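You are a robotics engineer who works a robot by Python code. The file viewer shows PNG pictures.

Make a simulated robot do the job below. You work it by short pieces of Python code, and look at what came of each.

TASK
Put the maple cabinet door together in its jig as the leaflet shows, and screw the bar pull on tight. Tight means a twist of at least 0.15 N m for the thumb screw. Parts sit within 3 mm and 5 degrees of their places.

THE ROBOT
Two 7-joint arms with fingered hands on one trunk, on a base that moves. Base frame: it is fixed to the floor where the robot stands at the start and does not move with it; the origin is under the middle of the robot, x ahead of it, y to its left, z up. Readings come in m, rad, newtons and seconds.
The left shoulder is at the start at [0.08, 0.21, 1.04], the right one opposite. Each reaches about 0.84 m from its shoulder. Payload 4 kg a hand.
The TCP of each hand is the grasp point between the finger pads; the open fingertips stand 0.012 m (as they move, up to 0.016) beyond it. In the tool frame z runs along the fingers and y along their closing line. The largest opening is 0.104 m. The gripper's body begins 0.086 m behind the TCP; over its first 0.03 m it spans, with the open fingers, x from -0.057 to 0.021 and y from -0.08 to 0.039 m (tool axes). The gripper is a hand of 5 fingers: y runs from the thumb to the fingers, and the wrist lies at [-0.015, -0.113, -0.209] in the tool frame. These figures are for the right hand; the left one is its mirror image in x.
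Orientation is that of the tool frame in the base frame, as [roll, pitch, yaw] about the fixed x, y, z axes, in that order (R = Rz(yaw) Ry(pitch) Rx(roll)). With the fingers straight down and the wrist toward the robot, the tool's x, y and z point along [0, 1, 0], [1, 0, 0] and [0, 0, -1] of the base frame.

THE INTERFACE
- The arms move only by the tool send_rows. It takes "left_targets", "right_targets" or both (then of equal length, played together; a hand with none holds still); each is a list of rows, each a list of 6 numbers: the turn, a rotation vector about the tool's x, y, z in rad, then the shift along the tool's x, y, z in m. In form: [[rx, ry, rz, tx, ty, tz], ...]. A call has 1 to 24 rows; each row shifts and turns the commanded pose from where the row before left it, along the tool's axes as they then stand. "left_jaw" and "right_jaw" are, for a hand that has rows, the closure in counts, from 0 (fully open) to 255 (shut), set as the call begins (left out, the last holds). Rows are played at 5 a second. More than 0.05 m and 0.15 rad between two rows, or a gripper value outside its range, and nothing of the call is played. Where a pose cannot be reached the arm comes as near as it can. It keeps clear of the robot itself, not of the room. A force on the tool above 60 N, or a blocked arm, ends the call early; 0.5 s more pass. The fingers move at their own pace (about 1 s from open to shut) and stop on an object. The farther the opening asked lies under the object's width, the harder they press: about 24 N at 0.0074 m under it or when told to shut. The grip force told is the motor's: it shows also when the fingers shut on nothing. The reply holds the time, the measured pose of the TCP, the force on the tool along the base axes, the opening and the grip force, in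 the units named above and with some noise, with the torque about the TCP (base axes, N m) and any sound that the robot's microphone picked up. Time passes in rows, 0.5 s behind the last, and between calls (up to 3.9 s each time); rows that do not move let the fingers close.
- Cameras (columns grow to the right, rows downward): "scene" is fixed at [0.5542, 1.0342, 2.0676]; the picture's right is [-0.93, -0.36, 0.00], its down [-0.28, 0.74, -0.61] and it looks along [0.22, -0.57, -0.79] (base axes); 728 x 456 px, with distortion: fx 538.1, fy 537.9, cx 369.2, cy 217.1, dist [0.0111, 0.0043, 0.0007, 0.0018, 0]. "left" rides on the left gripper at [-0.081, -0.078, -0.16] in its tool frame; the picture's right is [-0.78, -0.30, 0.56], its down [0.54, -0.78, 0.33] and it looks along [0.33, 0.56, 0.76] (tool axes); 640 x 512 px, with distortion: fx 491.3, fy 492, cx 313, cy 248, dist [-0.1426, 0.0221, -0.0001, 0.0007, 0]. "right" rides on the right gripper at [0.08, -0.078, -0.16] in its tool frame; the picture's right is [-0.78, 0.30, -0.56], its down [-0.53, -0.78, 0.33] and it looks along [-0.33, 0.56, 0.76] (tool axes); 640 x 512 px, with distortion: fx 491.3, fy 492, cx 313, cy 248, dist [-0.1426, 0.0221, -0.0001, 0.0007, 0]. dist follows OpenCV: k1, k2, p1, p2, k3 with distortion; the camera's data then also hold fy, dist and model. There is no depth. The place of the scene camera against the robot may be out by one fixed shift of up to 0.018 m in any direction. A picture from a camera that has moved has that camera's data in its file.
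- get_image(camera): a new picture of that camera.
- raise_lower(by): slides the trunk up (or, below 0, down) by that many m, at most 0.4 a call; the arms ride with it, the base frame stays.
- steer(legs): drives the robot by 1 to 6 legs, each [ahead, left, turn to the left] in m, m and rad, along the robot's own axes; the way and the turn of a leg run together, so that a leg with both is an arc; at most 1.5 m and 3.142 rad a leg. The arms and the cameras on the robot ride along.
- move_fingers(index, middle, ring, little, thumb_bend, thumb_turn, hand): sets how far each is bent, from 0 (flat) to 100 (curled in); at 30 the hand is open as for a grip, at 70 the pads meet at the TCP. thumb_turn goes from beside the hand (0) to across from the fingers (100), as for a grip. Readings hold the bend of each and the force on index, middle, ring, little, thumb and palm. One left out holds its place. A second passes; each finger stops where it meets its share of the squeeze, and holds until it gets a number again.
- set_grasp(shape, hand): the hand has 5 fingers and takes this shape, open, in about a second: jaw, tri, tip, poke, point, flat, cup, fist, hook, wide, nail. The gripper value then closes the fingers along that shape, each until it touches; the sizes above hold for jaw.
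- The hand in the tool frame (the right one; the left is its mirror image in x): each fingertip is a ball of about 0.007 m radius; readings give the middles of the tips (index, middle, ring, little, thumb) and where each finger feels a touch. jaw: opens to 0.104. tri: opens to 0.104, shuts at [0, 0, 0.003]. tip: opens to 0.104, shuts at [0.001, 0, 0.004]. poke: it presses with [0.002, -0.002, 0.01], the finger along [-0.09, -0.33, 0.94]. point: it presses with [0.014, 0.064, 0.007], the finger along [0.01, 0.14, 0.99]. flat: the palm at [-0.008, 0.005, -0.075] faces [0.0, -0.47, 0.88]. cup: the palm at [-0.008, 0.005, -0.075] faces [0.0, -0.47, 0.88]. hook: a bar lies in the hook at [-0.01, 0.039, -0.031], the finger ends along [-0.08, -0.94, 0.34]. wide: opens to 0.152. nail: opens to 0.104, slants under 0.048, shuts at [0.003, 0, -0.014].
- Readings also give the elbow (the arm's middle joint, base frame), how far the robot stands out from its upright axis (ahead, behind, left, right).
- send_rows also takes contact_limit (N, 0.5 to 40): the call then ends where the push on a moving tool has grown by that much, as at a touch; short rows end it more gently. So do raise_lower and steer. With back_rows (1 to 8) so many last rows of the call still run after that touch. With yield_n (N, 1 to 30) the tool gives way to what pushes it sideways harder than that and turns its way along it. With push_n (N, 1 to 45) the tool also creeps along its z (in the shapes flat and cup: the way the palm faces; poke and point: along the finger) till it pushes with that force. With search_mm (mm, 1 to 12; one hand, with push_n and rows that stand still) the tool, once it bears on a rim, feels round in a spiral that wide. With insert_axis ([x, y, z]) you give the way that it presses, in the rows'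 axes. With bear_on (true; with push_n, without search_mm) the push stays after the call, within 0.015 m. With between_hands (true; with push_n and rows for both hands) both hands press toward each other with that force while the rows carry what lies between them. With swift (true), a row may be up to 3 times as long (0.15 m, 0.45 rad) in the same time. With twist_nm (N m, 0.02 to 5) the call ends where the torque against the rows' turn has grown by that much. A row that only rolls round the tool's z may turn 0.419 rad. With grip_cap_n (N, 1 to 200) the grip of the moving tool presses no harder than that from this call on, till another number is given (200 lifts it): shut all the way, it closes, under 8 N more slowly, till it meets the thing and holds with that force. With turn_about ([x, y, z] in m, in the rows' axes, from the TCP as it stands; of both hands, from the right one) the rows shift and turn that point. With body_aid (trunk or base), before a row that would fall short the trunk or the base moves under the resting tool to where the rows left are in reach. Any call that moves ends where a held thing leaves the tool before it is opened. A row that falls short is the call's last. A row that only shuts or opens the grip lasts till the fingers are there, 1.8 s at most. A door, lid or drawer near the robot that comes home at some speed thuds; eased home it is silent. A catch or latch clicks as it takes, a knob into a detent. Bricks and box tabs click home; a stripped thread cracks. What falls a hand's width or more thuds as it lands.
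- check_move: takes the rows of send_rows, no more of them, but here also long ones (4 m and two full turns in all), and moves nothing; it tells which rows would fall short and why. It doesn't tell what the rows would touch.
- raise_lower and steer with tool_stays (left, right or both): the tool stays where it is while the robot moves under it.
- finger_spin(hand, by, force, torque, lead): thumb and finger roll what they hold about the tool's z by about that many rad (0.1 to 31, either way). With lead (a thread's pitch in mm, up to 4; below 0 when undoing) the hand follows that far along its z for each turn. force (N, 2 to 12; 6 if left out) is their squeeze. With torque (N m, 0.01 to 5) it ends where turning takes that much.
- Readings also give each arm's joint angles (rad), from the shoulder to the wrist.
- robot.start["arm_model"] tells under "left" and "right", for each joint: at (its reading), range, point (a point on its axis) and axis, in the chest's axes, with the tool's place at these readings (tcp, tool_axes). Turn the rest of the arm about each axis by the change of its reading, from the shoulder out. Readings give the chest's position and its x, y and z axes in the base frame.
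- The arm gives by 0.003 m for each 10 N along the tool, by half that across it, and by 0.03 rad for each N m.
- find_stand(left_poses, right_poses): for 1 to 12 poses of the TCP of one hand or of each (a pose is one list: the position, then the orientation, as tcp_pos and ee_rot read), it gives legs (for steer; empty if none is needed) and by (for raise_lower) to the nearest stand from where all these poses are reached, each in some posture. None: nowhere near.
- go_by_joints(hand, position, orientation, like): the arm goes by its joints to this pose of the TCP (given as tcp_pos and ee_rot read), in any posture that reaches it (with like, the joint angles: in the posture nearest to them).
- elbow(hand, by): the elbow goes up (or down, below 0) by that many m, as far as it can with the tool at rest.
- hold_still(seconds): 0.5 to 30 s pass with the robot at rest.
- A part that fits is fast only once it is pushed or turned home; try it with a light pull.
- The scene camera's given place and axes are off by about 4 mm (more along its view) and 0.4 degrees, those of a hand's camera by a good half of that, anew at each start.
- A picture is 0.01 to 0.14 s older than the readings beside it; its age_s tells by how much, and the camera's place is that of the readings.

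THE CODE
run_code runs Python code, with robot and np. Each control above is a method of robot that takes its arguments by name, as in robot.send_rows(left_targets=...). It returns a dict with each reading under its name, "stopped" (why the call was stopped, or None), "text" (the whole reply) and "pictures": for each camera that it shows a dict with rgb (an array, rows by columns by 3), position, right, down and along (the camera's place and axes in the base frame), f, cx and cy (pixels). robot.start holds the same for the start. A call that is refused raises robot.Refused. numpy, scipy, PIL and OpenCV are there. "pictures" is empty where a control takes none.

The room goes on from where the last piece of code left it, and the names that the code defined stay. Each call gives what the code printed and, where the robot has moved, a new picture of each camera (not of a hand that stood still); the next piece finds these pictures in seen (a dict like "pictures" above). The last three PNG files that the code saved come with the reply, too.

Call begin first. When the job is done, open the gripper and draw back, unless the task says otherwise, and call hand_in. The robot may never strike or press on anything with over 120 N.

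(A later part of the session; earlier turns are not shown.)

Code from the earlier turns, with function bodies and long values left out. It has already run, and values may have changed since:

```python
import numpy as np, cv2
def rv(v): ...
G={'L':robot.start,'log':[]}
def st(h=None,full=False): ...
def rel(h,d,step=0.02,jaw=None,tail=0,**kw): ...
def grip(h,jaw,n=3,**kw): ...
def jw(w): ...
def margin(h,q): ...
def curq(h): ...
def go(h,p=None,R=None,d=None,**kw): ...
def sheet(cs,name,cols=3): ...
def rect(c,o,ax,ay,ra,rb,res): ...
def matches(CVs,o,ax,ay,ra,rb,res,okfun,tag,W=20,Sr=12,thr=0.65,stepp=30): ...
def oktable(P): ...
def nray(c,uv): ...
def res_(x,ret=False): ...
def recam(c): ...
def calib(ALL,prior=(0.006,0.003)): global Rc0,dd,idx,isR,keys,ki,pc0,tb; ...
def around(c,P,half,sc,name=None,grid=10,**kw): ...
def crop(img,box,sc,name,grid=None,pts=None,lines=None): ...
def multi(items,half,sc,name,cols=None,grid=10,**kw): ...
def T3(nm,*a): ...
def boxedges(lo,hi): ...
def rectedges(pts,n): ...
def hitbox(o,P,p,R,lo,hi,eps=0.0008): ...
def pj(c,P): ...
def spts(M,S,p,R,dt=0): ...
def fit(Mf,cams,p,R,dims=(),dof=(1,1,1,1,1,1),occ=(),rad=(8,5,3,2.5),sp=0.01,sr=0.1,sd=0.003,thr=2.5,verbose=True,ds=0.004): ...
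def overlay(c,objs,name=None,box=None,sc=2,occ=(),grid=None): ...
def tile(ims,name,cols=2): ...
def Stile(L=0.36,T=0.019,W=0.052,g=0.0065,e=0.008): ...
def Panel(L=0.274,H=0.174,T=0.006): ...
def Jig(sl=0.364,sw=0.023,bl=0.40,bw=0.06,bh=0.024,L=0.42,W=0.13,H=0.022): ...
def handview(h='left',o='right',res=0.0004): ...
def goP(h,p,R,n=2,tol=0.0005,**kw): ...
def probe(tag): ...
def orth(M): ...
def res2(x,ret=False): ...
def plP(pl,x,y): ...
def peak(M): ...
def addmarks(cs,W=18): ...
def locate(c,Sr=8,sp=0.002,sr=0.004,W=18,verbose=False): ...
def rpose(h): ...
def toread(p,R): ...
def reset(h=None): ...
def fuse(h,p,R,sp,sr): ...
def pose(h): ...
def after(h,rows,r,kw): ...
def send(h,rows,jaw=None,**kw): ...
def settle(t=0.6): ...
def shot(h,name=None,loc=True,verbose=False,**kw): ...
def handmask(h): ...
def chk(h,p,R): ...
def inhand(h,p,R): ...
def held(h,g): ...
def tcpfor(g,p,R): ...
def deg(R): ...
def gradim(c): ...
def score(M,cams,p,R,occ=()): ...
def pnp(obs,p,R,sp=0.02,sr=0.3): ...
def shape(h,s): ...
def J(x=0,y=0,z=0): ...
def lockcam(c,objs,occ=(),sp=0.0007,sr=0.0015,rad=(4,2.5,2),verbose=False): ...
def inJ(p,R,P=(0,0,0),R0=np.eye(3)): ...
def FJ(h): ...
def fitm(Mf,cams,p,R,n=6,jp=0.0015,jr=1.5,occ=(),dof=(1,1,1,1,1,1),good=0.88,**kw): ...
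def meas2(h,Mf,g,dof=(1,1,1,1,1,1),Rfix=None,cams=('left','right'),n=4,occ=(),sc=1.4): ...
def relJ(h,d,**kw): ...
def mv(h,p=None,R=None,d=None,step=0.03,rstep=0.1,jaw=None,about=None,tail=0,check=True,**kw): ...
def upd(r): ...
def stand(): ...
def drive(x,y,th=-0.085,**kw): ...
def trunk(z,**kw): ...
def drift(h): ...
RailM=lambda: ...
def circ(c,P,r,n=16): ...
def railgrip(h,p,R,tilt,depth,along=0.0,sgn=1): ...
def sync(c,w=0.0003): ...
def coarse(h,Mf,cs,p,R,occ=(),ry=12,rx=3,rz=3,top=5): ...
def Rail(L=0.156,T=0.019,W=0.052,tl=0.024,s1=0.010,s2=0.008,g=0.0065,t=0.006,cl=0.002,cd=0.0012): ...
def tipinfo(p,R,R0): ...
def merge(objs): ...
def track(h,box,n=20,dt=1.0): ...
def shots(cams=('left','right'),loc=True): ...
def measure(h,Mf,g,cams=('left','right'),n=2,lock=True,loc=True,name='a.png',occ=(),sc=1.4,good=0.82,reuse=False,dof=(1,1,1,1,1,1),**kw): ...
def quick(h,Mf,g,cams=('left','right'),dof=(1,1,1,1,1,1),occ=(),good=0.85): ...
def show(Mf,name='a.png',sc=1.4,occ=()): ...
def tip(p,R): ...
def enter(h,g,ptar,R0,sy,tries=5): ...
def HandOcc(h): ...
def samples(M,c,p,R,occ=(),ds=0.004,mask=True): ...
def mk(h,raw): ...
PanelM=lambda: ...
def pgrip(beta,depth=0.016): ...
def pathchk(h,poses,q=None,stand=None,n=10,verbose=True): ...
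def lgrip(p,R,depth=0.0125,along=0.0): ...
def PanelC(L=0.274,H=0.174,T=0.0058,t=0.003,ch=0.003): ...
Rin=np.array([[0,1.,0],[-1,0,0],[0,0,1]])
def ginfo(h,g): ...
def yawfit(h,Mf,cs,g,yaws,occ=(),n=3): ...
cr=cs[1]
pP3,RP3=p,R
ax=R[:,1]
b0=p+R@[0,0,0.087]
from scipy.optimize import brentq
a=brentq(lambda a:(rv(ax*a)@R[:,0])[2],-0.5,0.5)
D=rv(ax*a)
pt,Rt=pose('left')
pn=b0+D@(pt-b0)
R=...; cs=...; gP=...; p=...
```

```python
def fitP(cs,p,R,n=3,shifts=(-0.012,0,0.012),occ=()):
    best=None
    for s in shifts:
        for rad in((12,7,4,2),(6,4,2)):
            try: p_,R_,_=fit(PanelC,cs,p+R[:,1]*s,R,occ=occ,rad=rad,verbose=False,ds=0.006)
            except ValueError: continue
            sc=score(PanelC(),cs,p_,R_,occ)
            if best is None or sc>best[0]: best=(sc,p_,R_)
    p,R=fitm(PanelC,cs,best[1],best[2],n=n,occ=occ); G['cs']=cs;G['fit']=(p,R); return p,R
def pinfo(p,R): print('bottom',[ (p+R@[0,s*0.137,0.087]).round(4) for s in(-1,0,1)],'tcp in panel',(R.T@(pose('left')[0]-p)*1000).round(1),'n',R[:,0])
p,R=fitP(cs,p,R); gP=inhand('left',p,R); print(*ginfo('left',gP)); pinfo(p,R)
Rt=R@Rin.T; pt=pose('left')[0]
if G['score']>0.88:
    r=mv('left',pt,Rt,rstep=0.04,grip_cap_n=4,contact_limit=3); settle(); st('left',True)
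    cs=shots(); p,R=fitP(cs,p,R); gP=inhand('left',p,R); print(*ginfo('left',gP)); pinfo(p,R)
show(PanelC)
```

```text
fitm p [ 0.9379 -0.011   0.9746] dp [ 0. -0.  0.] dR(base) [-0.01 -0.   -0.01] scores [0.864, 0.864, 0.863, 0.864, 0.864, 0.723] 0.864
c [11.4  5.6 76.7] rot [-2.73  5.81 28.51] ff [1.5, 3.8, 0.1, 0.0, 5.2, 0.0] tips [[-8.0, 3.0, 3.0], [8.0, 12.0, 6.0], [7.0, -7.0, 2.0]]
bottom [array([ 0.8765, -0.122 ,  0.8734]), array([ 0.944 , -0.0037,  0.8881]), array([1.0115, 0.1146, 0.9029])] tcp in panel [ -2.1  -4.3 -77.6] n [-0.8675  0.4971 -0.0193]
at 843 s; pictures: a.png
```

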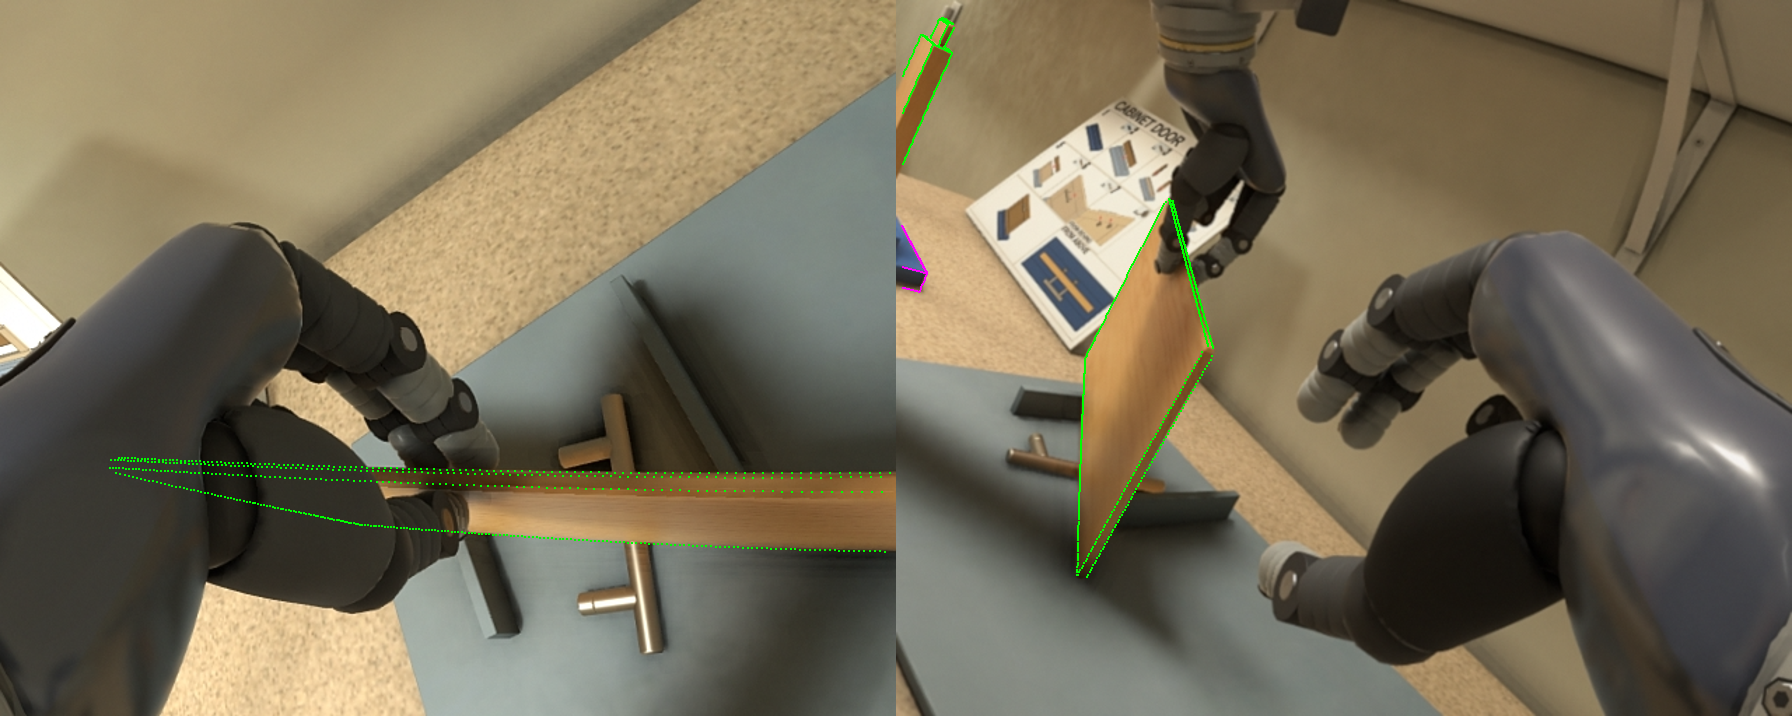

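```python
Rt=R@Rin.T; pt0,Rt0=pose('left'); pt=p+R@np.array([0,0,-0.087+0.019])
print(chk('left',pt,Rt))
grip('left',jw(0.013),3); st('left',True)
r=mv('left',pt0+R[:,2]*0.008,Rt0,step=0.003,contact_limit=2.5)
r=mv('left',pt,Rt,rstep=0.05,step=0.003,contact_limit=2.5); settle(); st('left',True)
cs=shots(); p,R=fitP(cs,p,R); gP=inhand('left',p,R); print(*ginfo('left',gP)); pinfo(p,R)
show(PanelC)
```

```text
every row is in reach
left p [ 0.9322 -0.0223  1.0513] z [-0.002  0.    -1.   ] y [ 1.    -0.021 -0.002] F [0.2, 0.0, 1.1] T [-0.04, -0.02, 0.02] open 0.0127 g 0.0 ff [0.1, 0.1, 0.0, 0.0, 0.1, 0.0]
   q [-0.016, 0.86, -0.826, 1.429, 0.14, -1.597, 0.852] elbow [0.678, 0.2254, 1.1239] bend [65.0, 65.0, 95.0, 96.0, 65.0, 100.0] 
   tips [[-0.0081, 0.0138, 0.0036], [0.0091, 0.0142, 0.0042], [0.0252, -0.0074, -0.0554], [0.0356, -0.0084, -0.0624], [-0.0002, -0.0152, 0.0027]] 
base [0.3742, 0.0145, -0.048] chest [0.3752, 0.0178, 1.3291] t 845.0
left p [ 0.9324 -0.0172  1.0419] z [ 0.072  0.08  -0.994] y [ 0.871 -0.491  0.023] F [-0.5, 0.8, -0.7] T [0.01, -0.01, 0.0] open 0.0127 g 0.1 ff [0.0, 0.1, 0.1, 0.0, 0.0, 0.0]
   q [0.138, 0.831, -0.911, 1.485, 0.34, -1.388, 0.351] elbow [0.6739, 0.2631, 1.1162] bend [65.0, 65.0, 95.0, 96.0, 65.0, 100.0] 
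   tips [[-0.0081, 0.0138, 0.0036], [0.0091, 0.0142, 0.0042], [0.0252, -0.0074, -0.0554], [0.0356, -0.0084, -0.0624], [-0.0002, -0.0152, 0.0027]] 
base [0.3742, 0.0145, -0.048] chest [0.3752, 0.018, 1.3293] t 849.2
fitm p [ 0.9343 -0.0109  0.9754] dp [-2.5 -2.  -0.9] dR(base) [-0.24 -0.91 -0.1 ] scores [0.847, 0.849, 0.925, 0.842, 0.925, 0.849] 0.925
c [-0.2 -2.9 66.8] rot [-1.63  0.4   0.45] ff [0.0, 0.1, 0.1, 0.0, 0.0, 0.0] tips [[-8.0, 14.0, 4.0], [9.0, 14.0, 4.0], [-0.0, -15.0, 3.0]]
bottom [array([ 0.8756, -0.1228,  0.8736]), array([ 0.9431, -0.0045,  0.889 ]), array([1.0105, 0.1137, 0.9045])] tcp in panel [ -4.8   0.7 -66.7] n [-0.8646  0.4999 -0.0508]
at 849 s; pictures: scene, left, a.png
```

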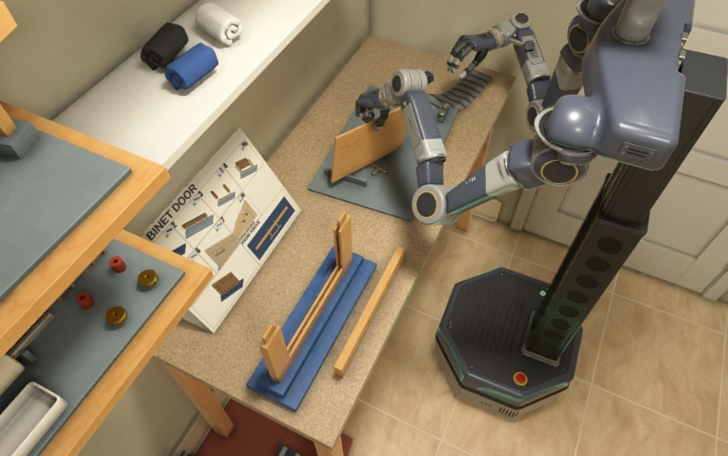

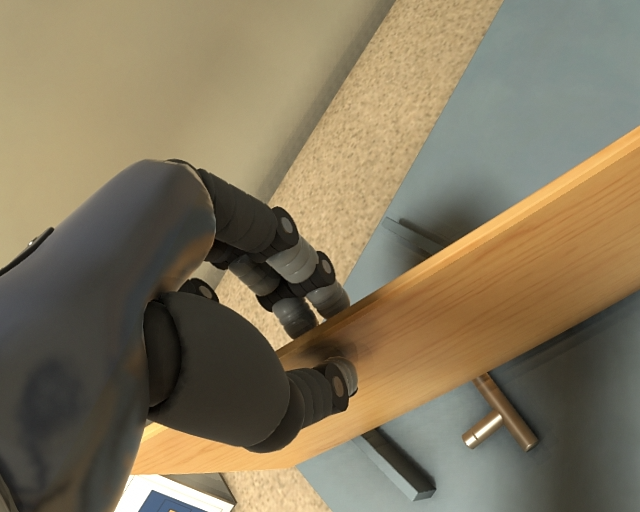

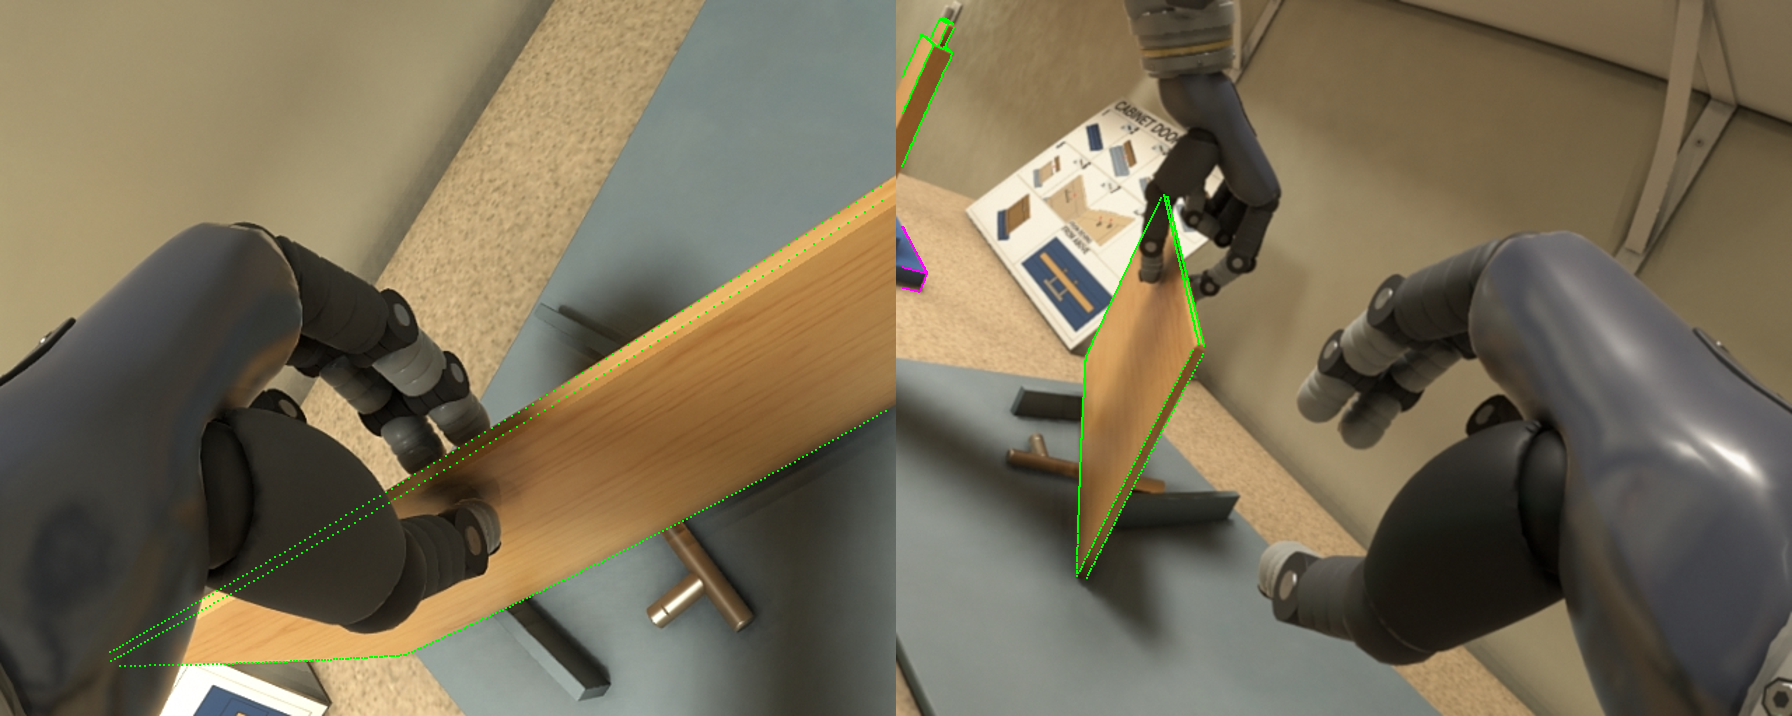

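```python
def mf(h,**kw):
    r=upd(robot.move_fingers(hand=h,**kw)); L=G['L']; print('bend',L[h+'_bend'],'ff',L[h+'_finger forces'],'tips',(np.array(L[h+'_fingertips'])[[0,1,4]]*1000).round(1).tolist(),'g',L[h+'_grasp_force']); return r
grip('left',jw(0.013),1,grip_cap_n=200)
mf('left',index=67,middle=67,thumb_bend=67)
mf('left',index=70,middle=70,thumb_bend=70)
cs=shots(); p,R=fitP(cs,p,R); gP=inhand('left',p,R); print(*ginfo('left',gP)); pinfo(p,R)
mf('left',index=73,middle=73,thumb_bend=73)
cs=shots(); p,R=fitP(cs,p,R); gP=inhand('left',p,R); print(*ginfo('left',gP)); pinfo(p,R)
show(PanelC)
```

```text
bend [67.0, 67.0, 95.0, 96.0, 67.0, 100.0] ff [0.0, 0.0, 0.0, 0.0, 0.0, 0.1] tips [[-6.7, 10.8, 3.9], [11.5, 10.8, 4.3], [-0.1, -11.8, 2.9]] g 0.0
bend [70.0, 70.0, 95.0, 96.0, 70.0, 100.0] ff [3.3, 4.1, 0.1, 0.1, 7.4, 0.1] tips [[-6.0, 7.6, 3.7], [11.5, 8.7, 3.7], [0.4, -9.3, 3.1]] g 8.0
fitm p [ 0.9364 -0.0117  0.9752] dp [ 0.3  0.3 -0.3] dR(base) [-0.07  0.05  0.  ] scores [0.901, 0.917, 0.915, 0.914, 0.904, 0.84] 0.901
c [ 0.  -0.7 67.1] rot [-0.21  0.37  0.44] ff [3.3, 4.1, 0.1, 0.1, 7.4, 0.1] tips [[-6.0, 8.0, 4.0], [12.0, 9.0, 4.0], [0.0, -9.0, 3.0]]
bottom [array([ 0.8758, -0.1226,  0.8733]), array([ 0.9432, -0.0043,  0.8887]), array([1.0107, 0.1139, 0.9042])] tcp in panel [ -1.    0.4 -67.1] n [-0.8668  0.4979 -0.0262]
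bend [69.0, 71.0, 95.0, 96.0, 69.0, 100.0] ff [11.8, 8.7, 0.0, 0.0, 20.7, 0.1] tips [[-5.7, 8.6, 3.3], [14.5, 5.2, 2.9], [-1.6, -7.1, 2.1]] g 20.2
fitm p [0.9338 0.0066 0.9906] dp [-6.   2.4  5.2] dR(base) [0.15 0.05 2.83] scores [0.412, 0.424, 0.49, 0.408, 0.486, 0.44] 0.496
c [ 16.2 -11.6  53. ] rot [-0.77 -0.65 -3.9 ] ff [11.8, 8.7, 0.0, 0.0, 20.7, 0.1] tips [[-6.0, 9.0, 3.0], [14.0, 5.0, 3.0], [-2.0, -7.0, 2.0]]
bottom [array([ 0.8822, -0.111 ,  0.8914]), array([0.9406, 0.0123, 0.9041]), array([0.9991, 0.1355, 0.9167])] tcp in panel [-11.2 -17.6 -52.6] n [-0.901   0.4317 -0.0435]
at 853 s; pictures: scene, left, a.png
```

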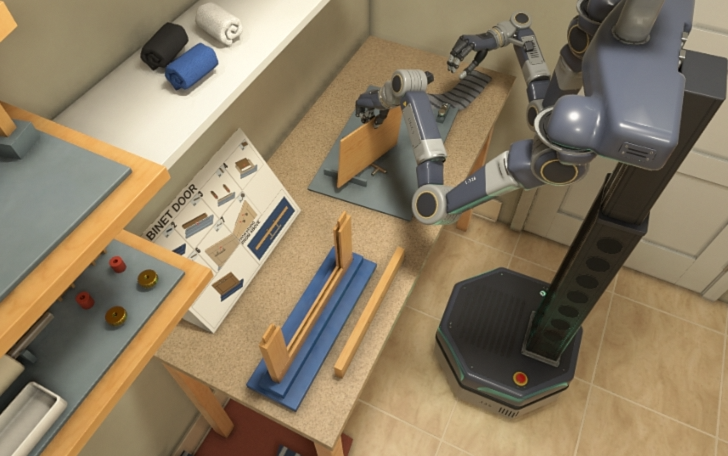

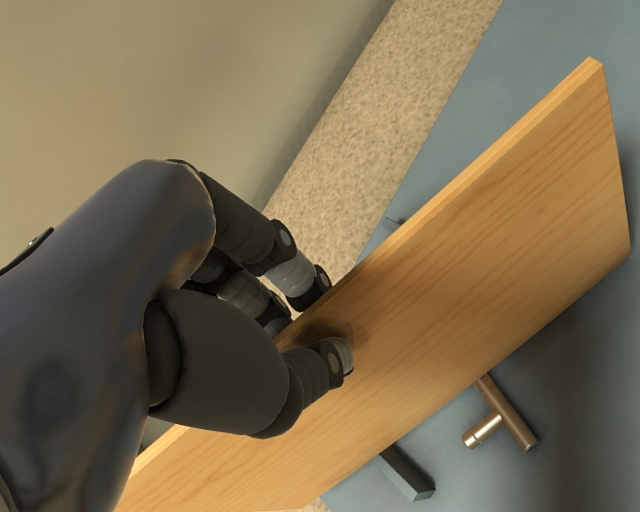

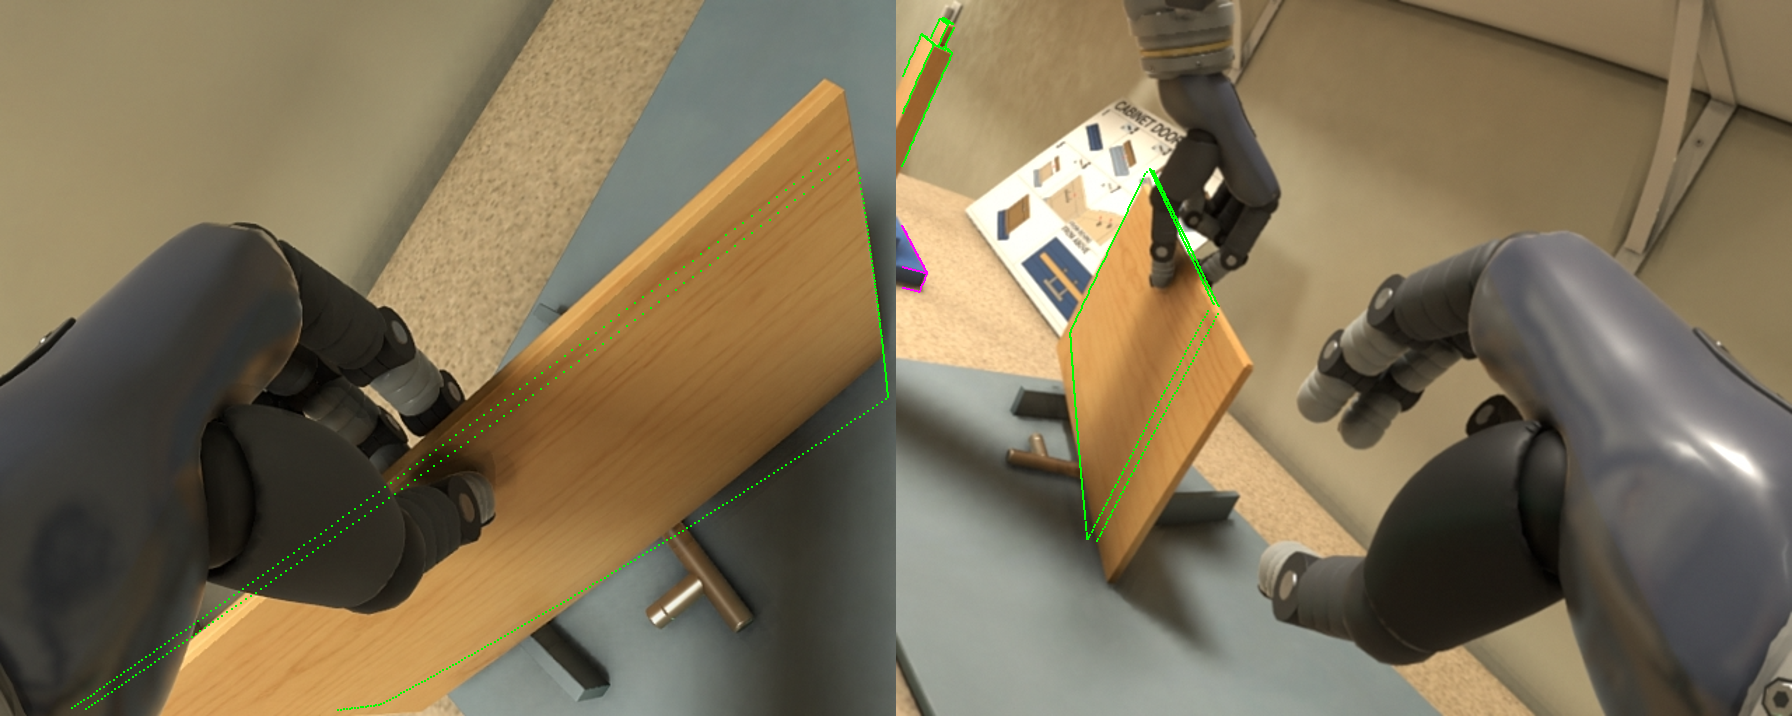

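```python
mf('left',index=70,middle=70,thumb_bend=70)
cs=shots(); g0=(np.array([0,-0.0005,0.067]),Rin)
gP,p,R=yawfit('left',PanelC,cs,g0,np.arange(-12,4,2)); p,R=fitP(cs,p,R); gP=inhand('left',p,R); print(*ginfo('left',gP)); pinfo(p,R); st('left')
show(PanelC)
```

```text
bend [68.0, 70.0, 95.0, 96.0, 69.0, 100.0] ff [0.0, 3.9, 0.0, 0.1, 3.8, 0.0] tips [[-5.7, 8.6, 3.3], [13.3, 7.3, 2.6], [3.6, -10.7, 2.7]] g 4.2
fitm p [ 0.9304 -0.0071  0.9758] dp [ 0.3  0.3 -0.4] dR(base) [-0.01  0.02  0.02] scores [0.891, 0.883, 0.892, 0.881, 0.892, 0.851] 0.879
c [ 1.  -8.1 66.4] rot [ 6.08  0.61 -3.3 ] ff [0.0, 3.9, 0.0, 0.1, 3.8, 0.0] tips [[-6.0, 9.0, 3.0], [13.0, 7.0, 3.0], [4.0, -11.0, 3.0]]
bottom [array([ 0.8694, -0.1173,  0.8734]), array([0.929 , 0.005 , 0.8896]), array([0.9885, 0.1273, 0.9058])] tcp in panel [ -0.9  -0.6 -66.9] n [-0.9004  0.4284  0.0756]
left p [ 0.9322 -0.0174  1.0418] z [ 0.072  0.081 -0.994] y [ 0.871 -0.491  0.023] F [0.9, 0.7, -0.3] T [0.01, -0.04, -0.04] open 0.0062 g 4.2 ff [0.0, 3.9, 0.0, 0.1, 3.8, 0.0]
at 854 s; pictures: scene, left, a.png
```

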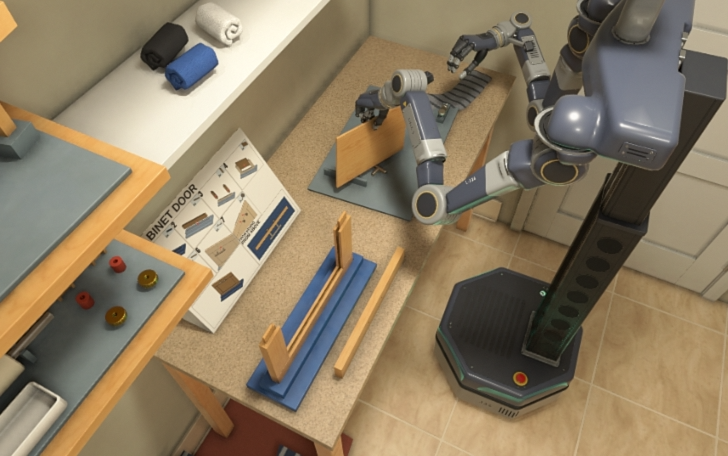

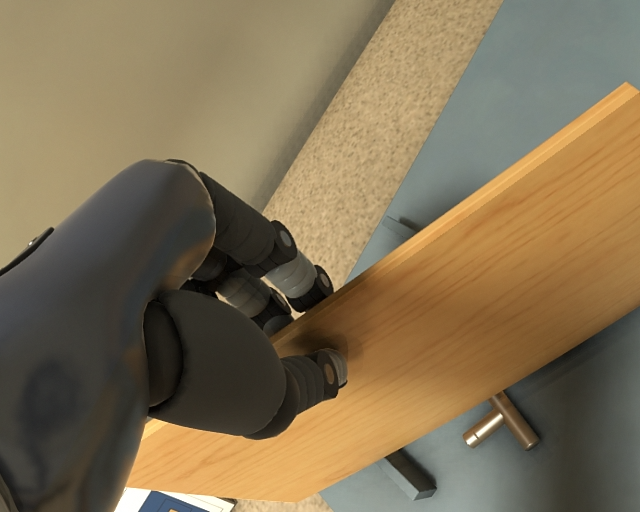

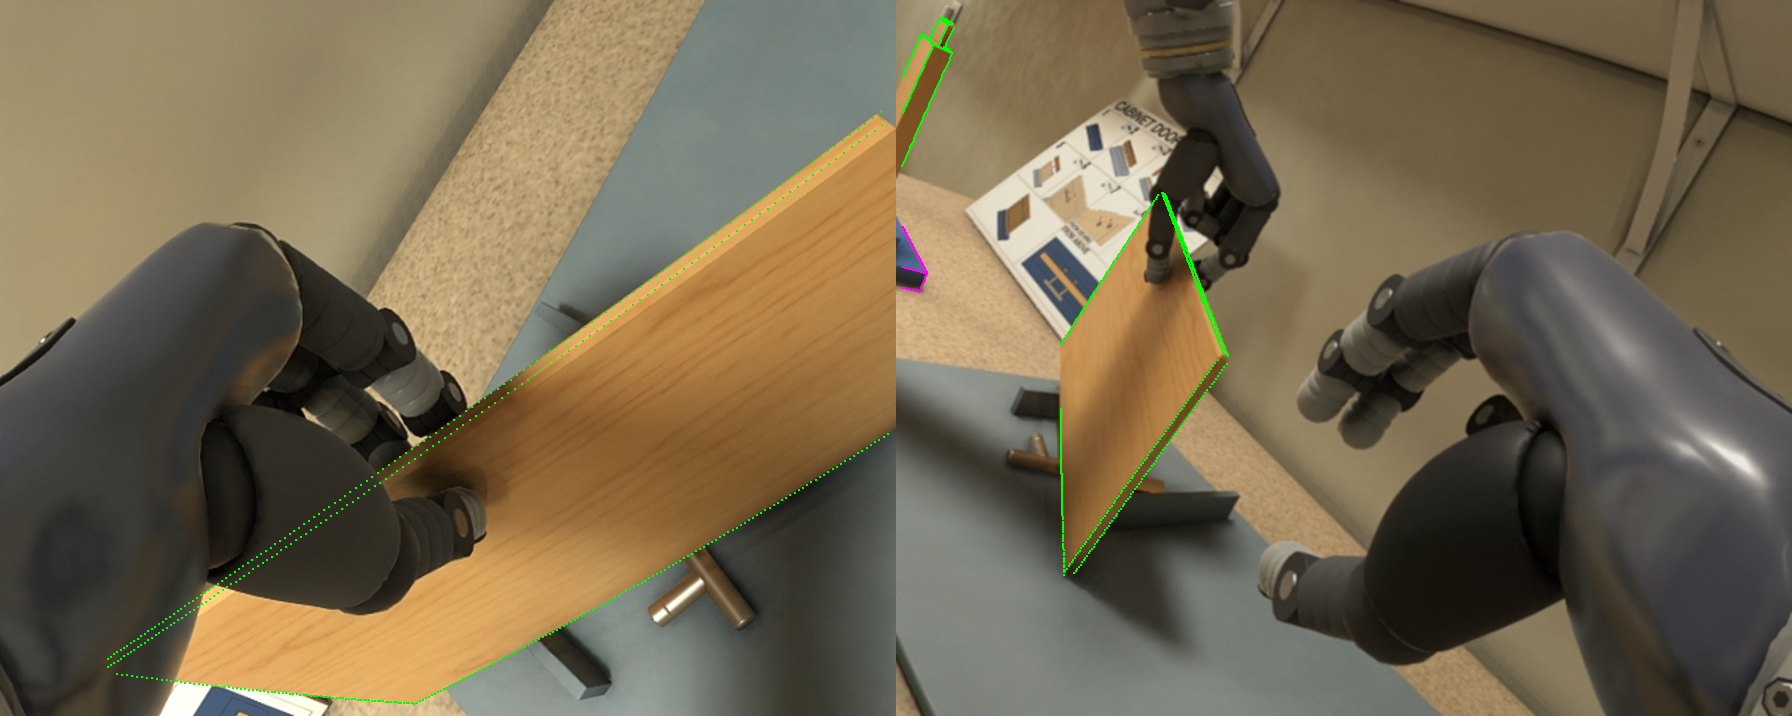

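```python
mf('left',index=65,middle=65,thumb_bend=65); settle(1.0)
cs=shots(); p,R=fitP(cs,p,R); pinfo(p,R)
def upright(p,R):
    ax=R[:,1]; b0=p+R@[0,0,0.087]; a=brentq(lambda a:(rv(ax*a)@R[:,0])[2],-0.5,0.5); D=rv(ax*a); return b0+D@(p-b0),D@R
pu,Ru=upright(p,R)
if G['score']>0.85:
    r=mv('left',pu+Ru@np.array([0,0,-0.067]),Ru@Rin.T,rstep=0.03,step=0.002,contact_limit=2.5); settle()
    mf('left',index=67,middle=67,thumb_bend=67); settle(0.5)
    cs=shots(); p,R=fitP(cs,pu,Ru); gP=inhand('left',p,R); print(*ginfo('left',gP)); pinfo(p,R)
    mf('left',index=69,middle=69,thumb_bend=69)
    mf('left',index=70,middle=70,thumb_bend=70); settle(1.5)
    cs=shots(); p,R=fitP(cs,p,R); gP=inhand('left',p,R); print(*ginfo('left',gP)); pinfo(p,R)
show(PanelC)
```

```text
bend [65.0, 66.0, 95.0, 96.0, 65.0, 100.0] ff [0.2, 0.0, 0.0, 0.1, 0.0, 0.0] tips [[-6.0, 14.5, 3.6], [14.4, 13.1, 3.0], [5.0, -14.0, 3.1]] g 0.0
fitm p [ 0.9326 -0.0094  0.9759] dp [ 0.6  0.5 -0.5] dR(base) [-0.04  0.11  0.01] scores [0.898, 0.891, 0.891, 0.898, 0.894, 0.889] 0.898
bottom [array([ 0.8722, -0.1201,  0.8738]), array([0.9292, 0.0034, 0.8899]), array([0.9863, 0.1269, 0.9061])] tcp in panel [  3.5   0.5 -66.3] n [-0.9084  0.407   0.0957]
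bend [67.0, 67.0, 95.0, 96.0, 65.0, 100.0] ff [0.0, 0.1, 0.1, 0.1, 0.0, 0.0] tips [[-6.1, 11.1, 3.9], [11.3, 11.1, 4.1], [3.6, -12.4, 1.7]] g 0.0
fitm p [ 0.925  -0.0062  0.9761] dp [ 0.3  0.3 -0.4] dR(base) [-0.07  0.06  0.  ] scores [0.913, 0.912, 0.85, 0.914, 0.914, 0.85] 0.913
c [-0.7 -0.1 67.3] rot [-0.07  0.05 -0.1 ] ff [0.0, 0.1, 0.0, 0.0, 0.1, 0.0] tips [[-6.0, 11.0, 4.0], [11.0, 11.0, 4.0], [4.0, -12.0, 2.0]]
bottom [array([ 0.8722, -0.1202,  0.8733]), array([0.9292, 0.0033, 0.8897]), array([0.9862, 0.1268, 0.9061])] tcp in panel [ -0.2   0.8 -67.3] n [-0.908   0.419   0.0023]
bend [70.0, 70.0, 95.0, 96.0, 67.0, 100.0] ff [1.7, 1.9, 0.0, 0.0, 3.5, 0.1] tips [[-5.7, 8.5, 3.8], [10.8, 7.8, 3.9], [0.4, -10.2, 1.7]] g 2.9
bend [69.0, 69.0, 95.0, 96.0, 70.0, 100.0] ff [4.0, 2.6, 0.0, 0.0, 6.4, 0.0] tips [[-5.4, 7.0, 5.3], [11.2, 7.3, 5.8], [-0.1, -10.5, 5.1]] g 6.5
fitm p [ 0.9231 -0.0068  0.9759] dp [ 4.6  8.5 -0.3] dR(base) [-0.81  0.58 -0.56] scores [0.859, 0.858, 0.835, 0.91, 0.9, 0.767] 0.917
c [-2.  -1.6 67.4] rot [-0.63 -0.05 -0.59] ff [3.9, 2.6, 0.0, 0.1, 6.4, 0.0] tips [[-5.0, 7.0, 5.0], [11.0, 7.0, 6.0], [-0.0, -10.0, 5.0]]
bottom [array([ 0.872 , -0.1217,  0.8733]), array([0.9279, 0.0023, 0.8895]), array([0.9839, 0.1263, 0.9057])] tcp in panel [ -2.4   2.  -67.4] n [-0.911   0.4124 -0.0082]
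at 863 s; pictures: scene, left, a.png
```

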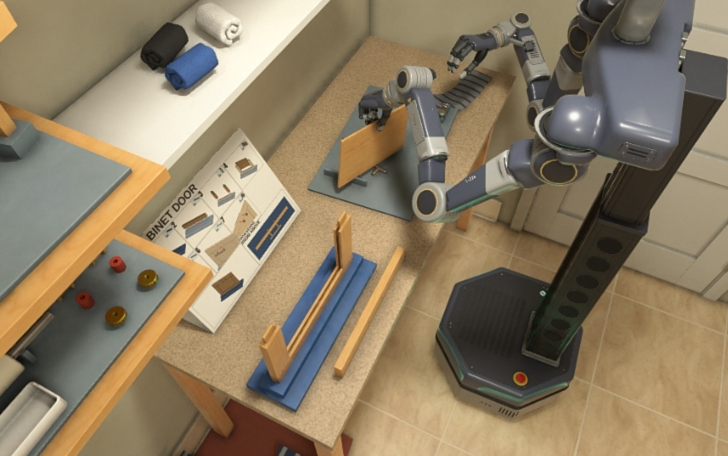

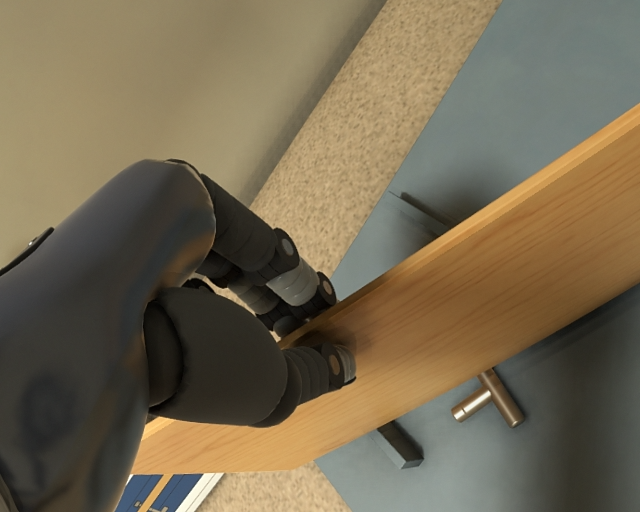

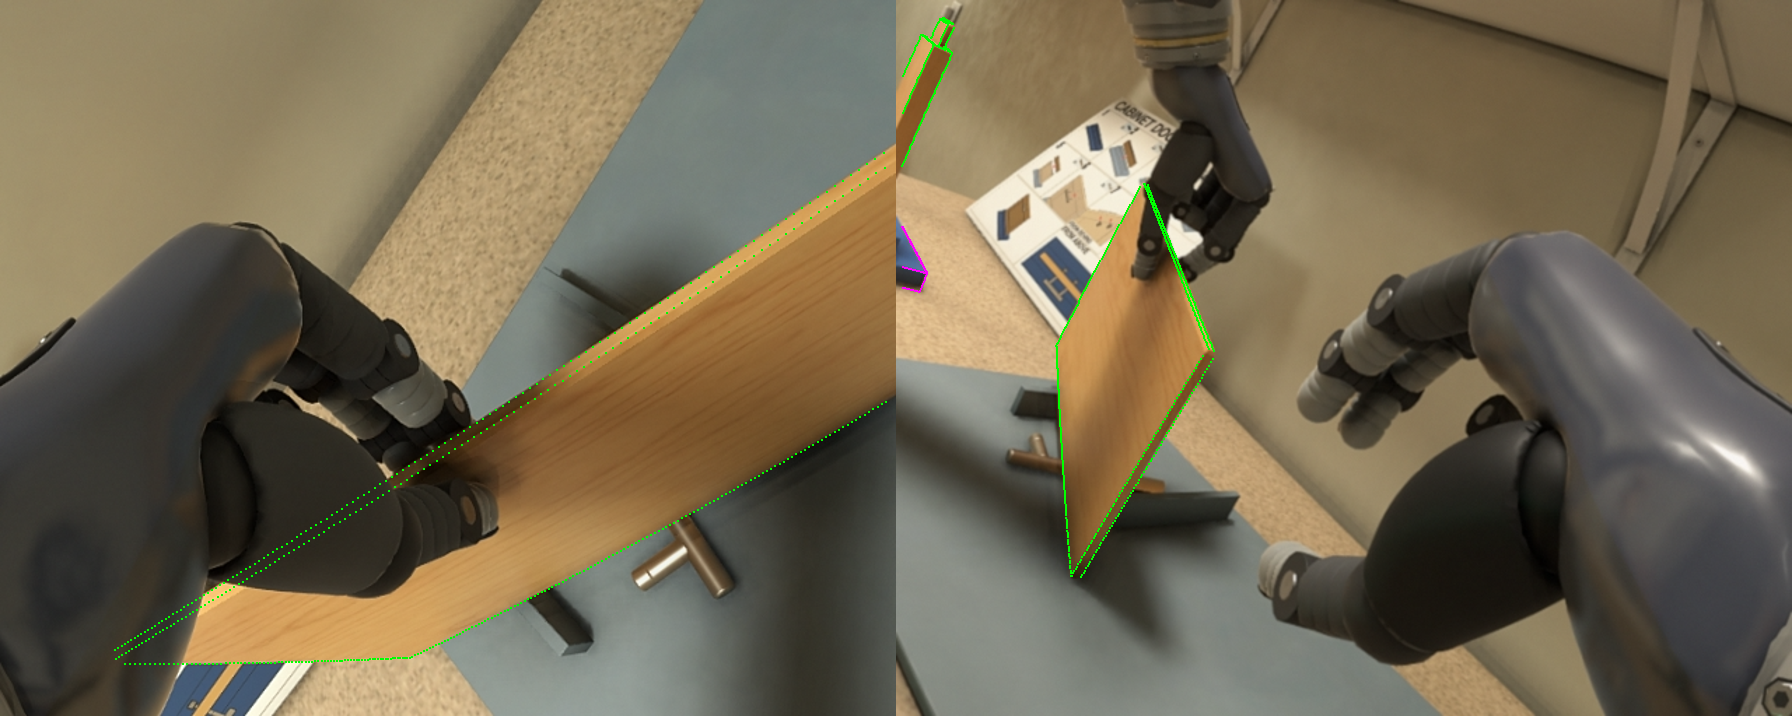

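```python
mf('left',thumb_bend=71)
cs=shots(); p,R=fitP(cs,p,R); gP=inhand('left',p,R); print(*ginfo('left',gP))
if abs(deg(gP[1]@Rin.T)[2])<4 and G['L']['left_finger forces'][4]>5.5:
    rel('left',[0,0,0.005],step=0.001); 
    for i in range(3):
        settle(1.0); cs=shots(); p,R=fitP(cs,*held('left',gP),shifts=(0,)); gP=inhand('left',p,R); print(*ginfo('left',gP),G['L']['left_mean force'])
    pinfo(p,R)
show(PanelC)
```

```text
bend [65.0, 68.0, 95.0, 96.0, 68.0, 100.0] ff [2.4, 4.2, 0.0, 0.0, 6.7, 0.1] tips [[-6.7, 11.6, 5.6], [11.2, 8.9, 4.8], [-0.2, -5.6, 2.1]] g 7.1
fitm p [ 0.9259 -0.0077  0.976 ] dp [ 6.6  3.  -4.9] dR(base) [1.39 2.14 0.45] scores [0.774, 0.763, 0.903, 0.67, 0.904, 0.822] 0.905
c [-1.7  1.4 67.2] rot [-0.12 -0.   -4.98] ff [2.4, 4.2, 0.0, 0.0, 6.7, 0.1] tips [[-7.0, 12.0, 6.0], [11.0, 9.0, 5.0], [-0.0, -6.0, 2.0]]
at 864 s; pictures: scene, a.png
```

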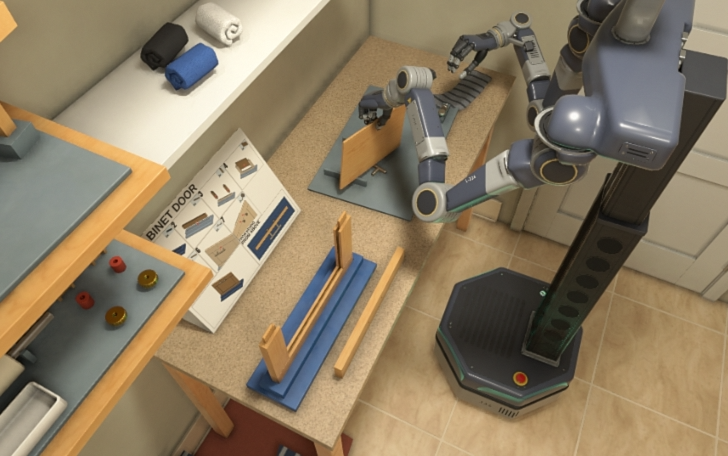

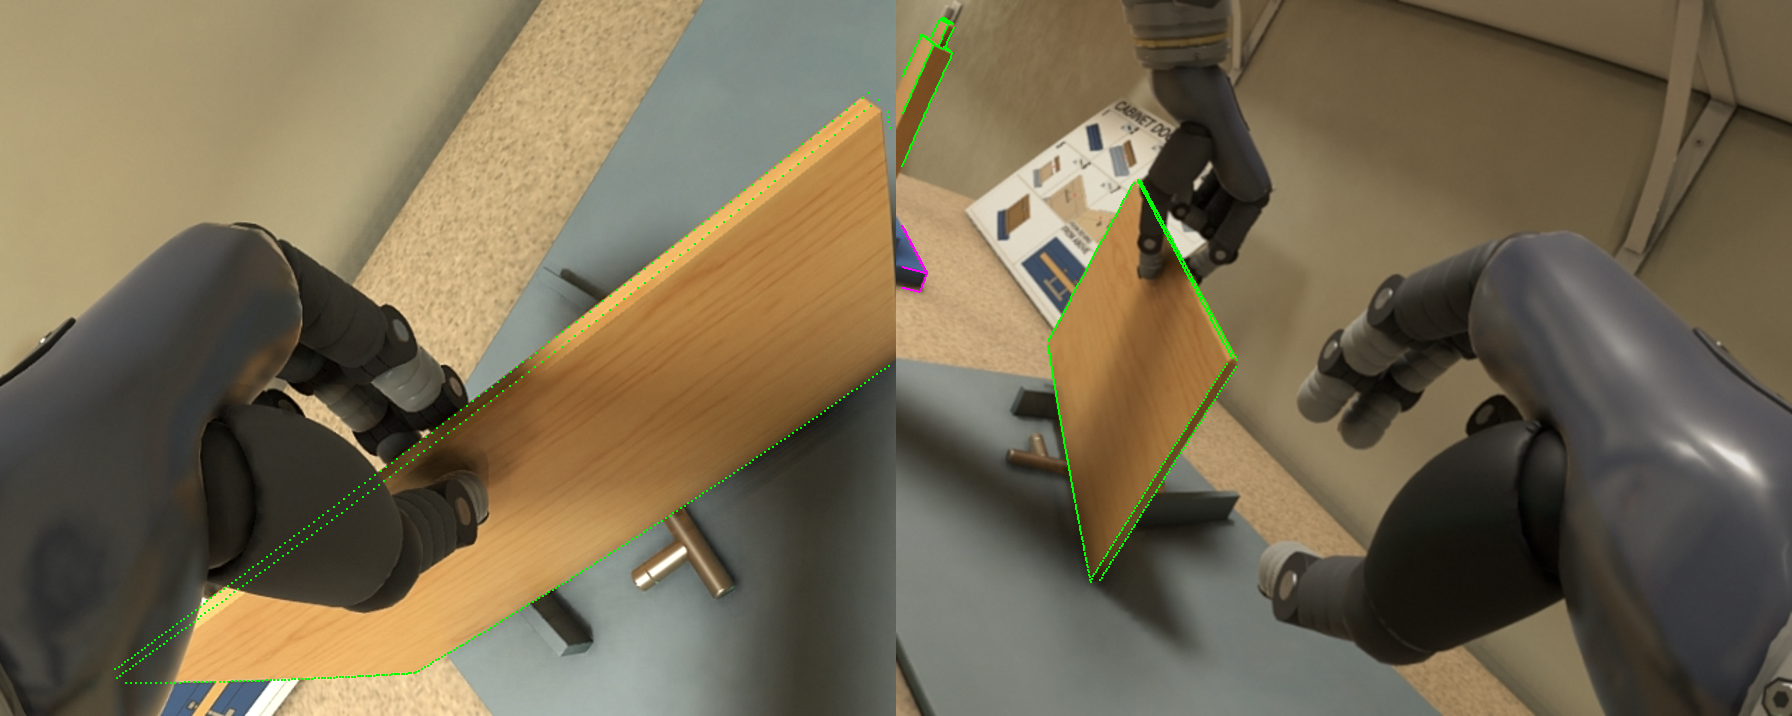

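```python
rel('left',[0,0,0.006],step=0.001)
for i in range(4):
    settle(1.0); cs=shots(); p,R=fitP(cs,*held('left',gP),shifts=(0,),n=2); gP=inhand('left',p,R); print(*ginfo('left',gP),G['L']['left_mean force'])
pinfo(p,R); show(PanelC)
```

```text
fitm p [ 0.9228 -0.0102  0.9822] dp [ 2.4  1.9 -1. ] dR(base) [-0.23  0.92  0.1 ] scores [0.861, 0.858, 0.883, 0.854, 0.888] 0.878
c [-5.1 -0.5 66.5] rot [ 2.33 -2.31 -7.15] ff [2.7, 3.4, 0.0, 0.0, 6.1, 0.0] tips [[-7.0, 12.0, 6.0], [11.0, 9.0, 5.0], [-0.0, -6.0, 2.0]] [0.04, 0.06, -1.75]
fitm p [ 0.924  -0.0088  0.9812] dp [-0.   0.1 -0.4] dR(base) [-0.02 -0.11  0.01] scores [0.899, 0.904, 0.913, 0.902, 0.899] 0.904
c [-3.5  0.  67.8] rot [ 2.49 -2.38 -7.23] ff [2.6, 3.4, 0.0, 0.0, 6.1, 0.1] tips [[-7.0, 12.0, 6.0], [11.0, 9.0, 5.0], [-0.0, -6.0, 2.0]] [0.23, -0.06, -1.73]
fitm p [ 0.924  -0.0089  0.9812] dp [ 0.   0.  -0.2] dR(base) [-0.02 -0.02  0.  ] scores [0.907, 0.907, 0.911, 0.907, 0.907] 0.905
c [-3.5  0.  67.8] rot [ 2.5  -2.38 -7.23] ff [2.7, 3.3, 0.1, 0.1, 6.0, 0.0] tips [[-7.0, 12.0, 6.0], [11.0, 9.0, 5.0], [-0.0, -6.0, 2.0]] [0.14, -0.17, -1.5]
fitm p [ 0.924  -0.0089  0.9812] dp [ 0.   0.1 -0.2] dR(base) [ 0.01 -0.07  0.01] scores [0.904, 0.902, 0.914, 0.907, 0.905] 0.906
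c [-3.5  0.  67.7] rot [ 2.51 -2.39 -7.23] ff [2.7, 3.4, 0.0, 0.0, 6.1, 0.1] tips [[-7.0, 12.0, 6.0], [11.0, 9.0, 5.0], [-0.0, -6.0, 2.0]] [-0.04, 0.0, -1.81]
bottom [array([ 0.8818, -0.1314,  0.8835]), array([ 0.9231, -0.0012,  0.8946]), array([0.9643, 0.129 , 0.9056])] tcp in panel [  2.7   0.8 -67.8] n [-0.9535  0.2991  0.0367]
at 870 s; pictures: scene, left, a.png
```

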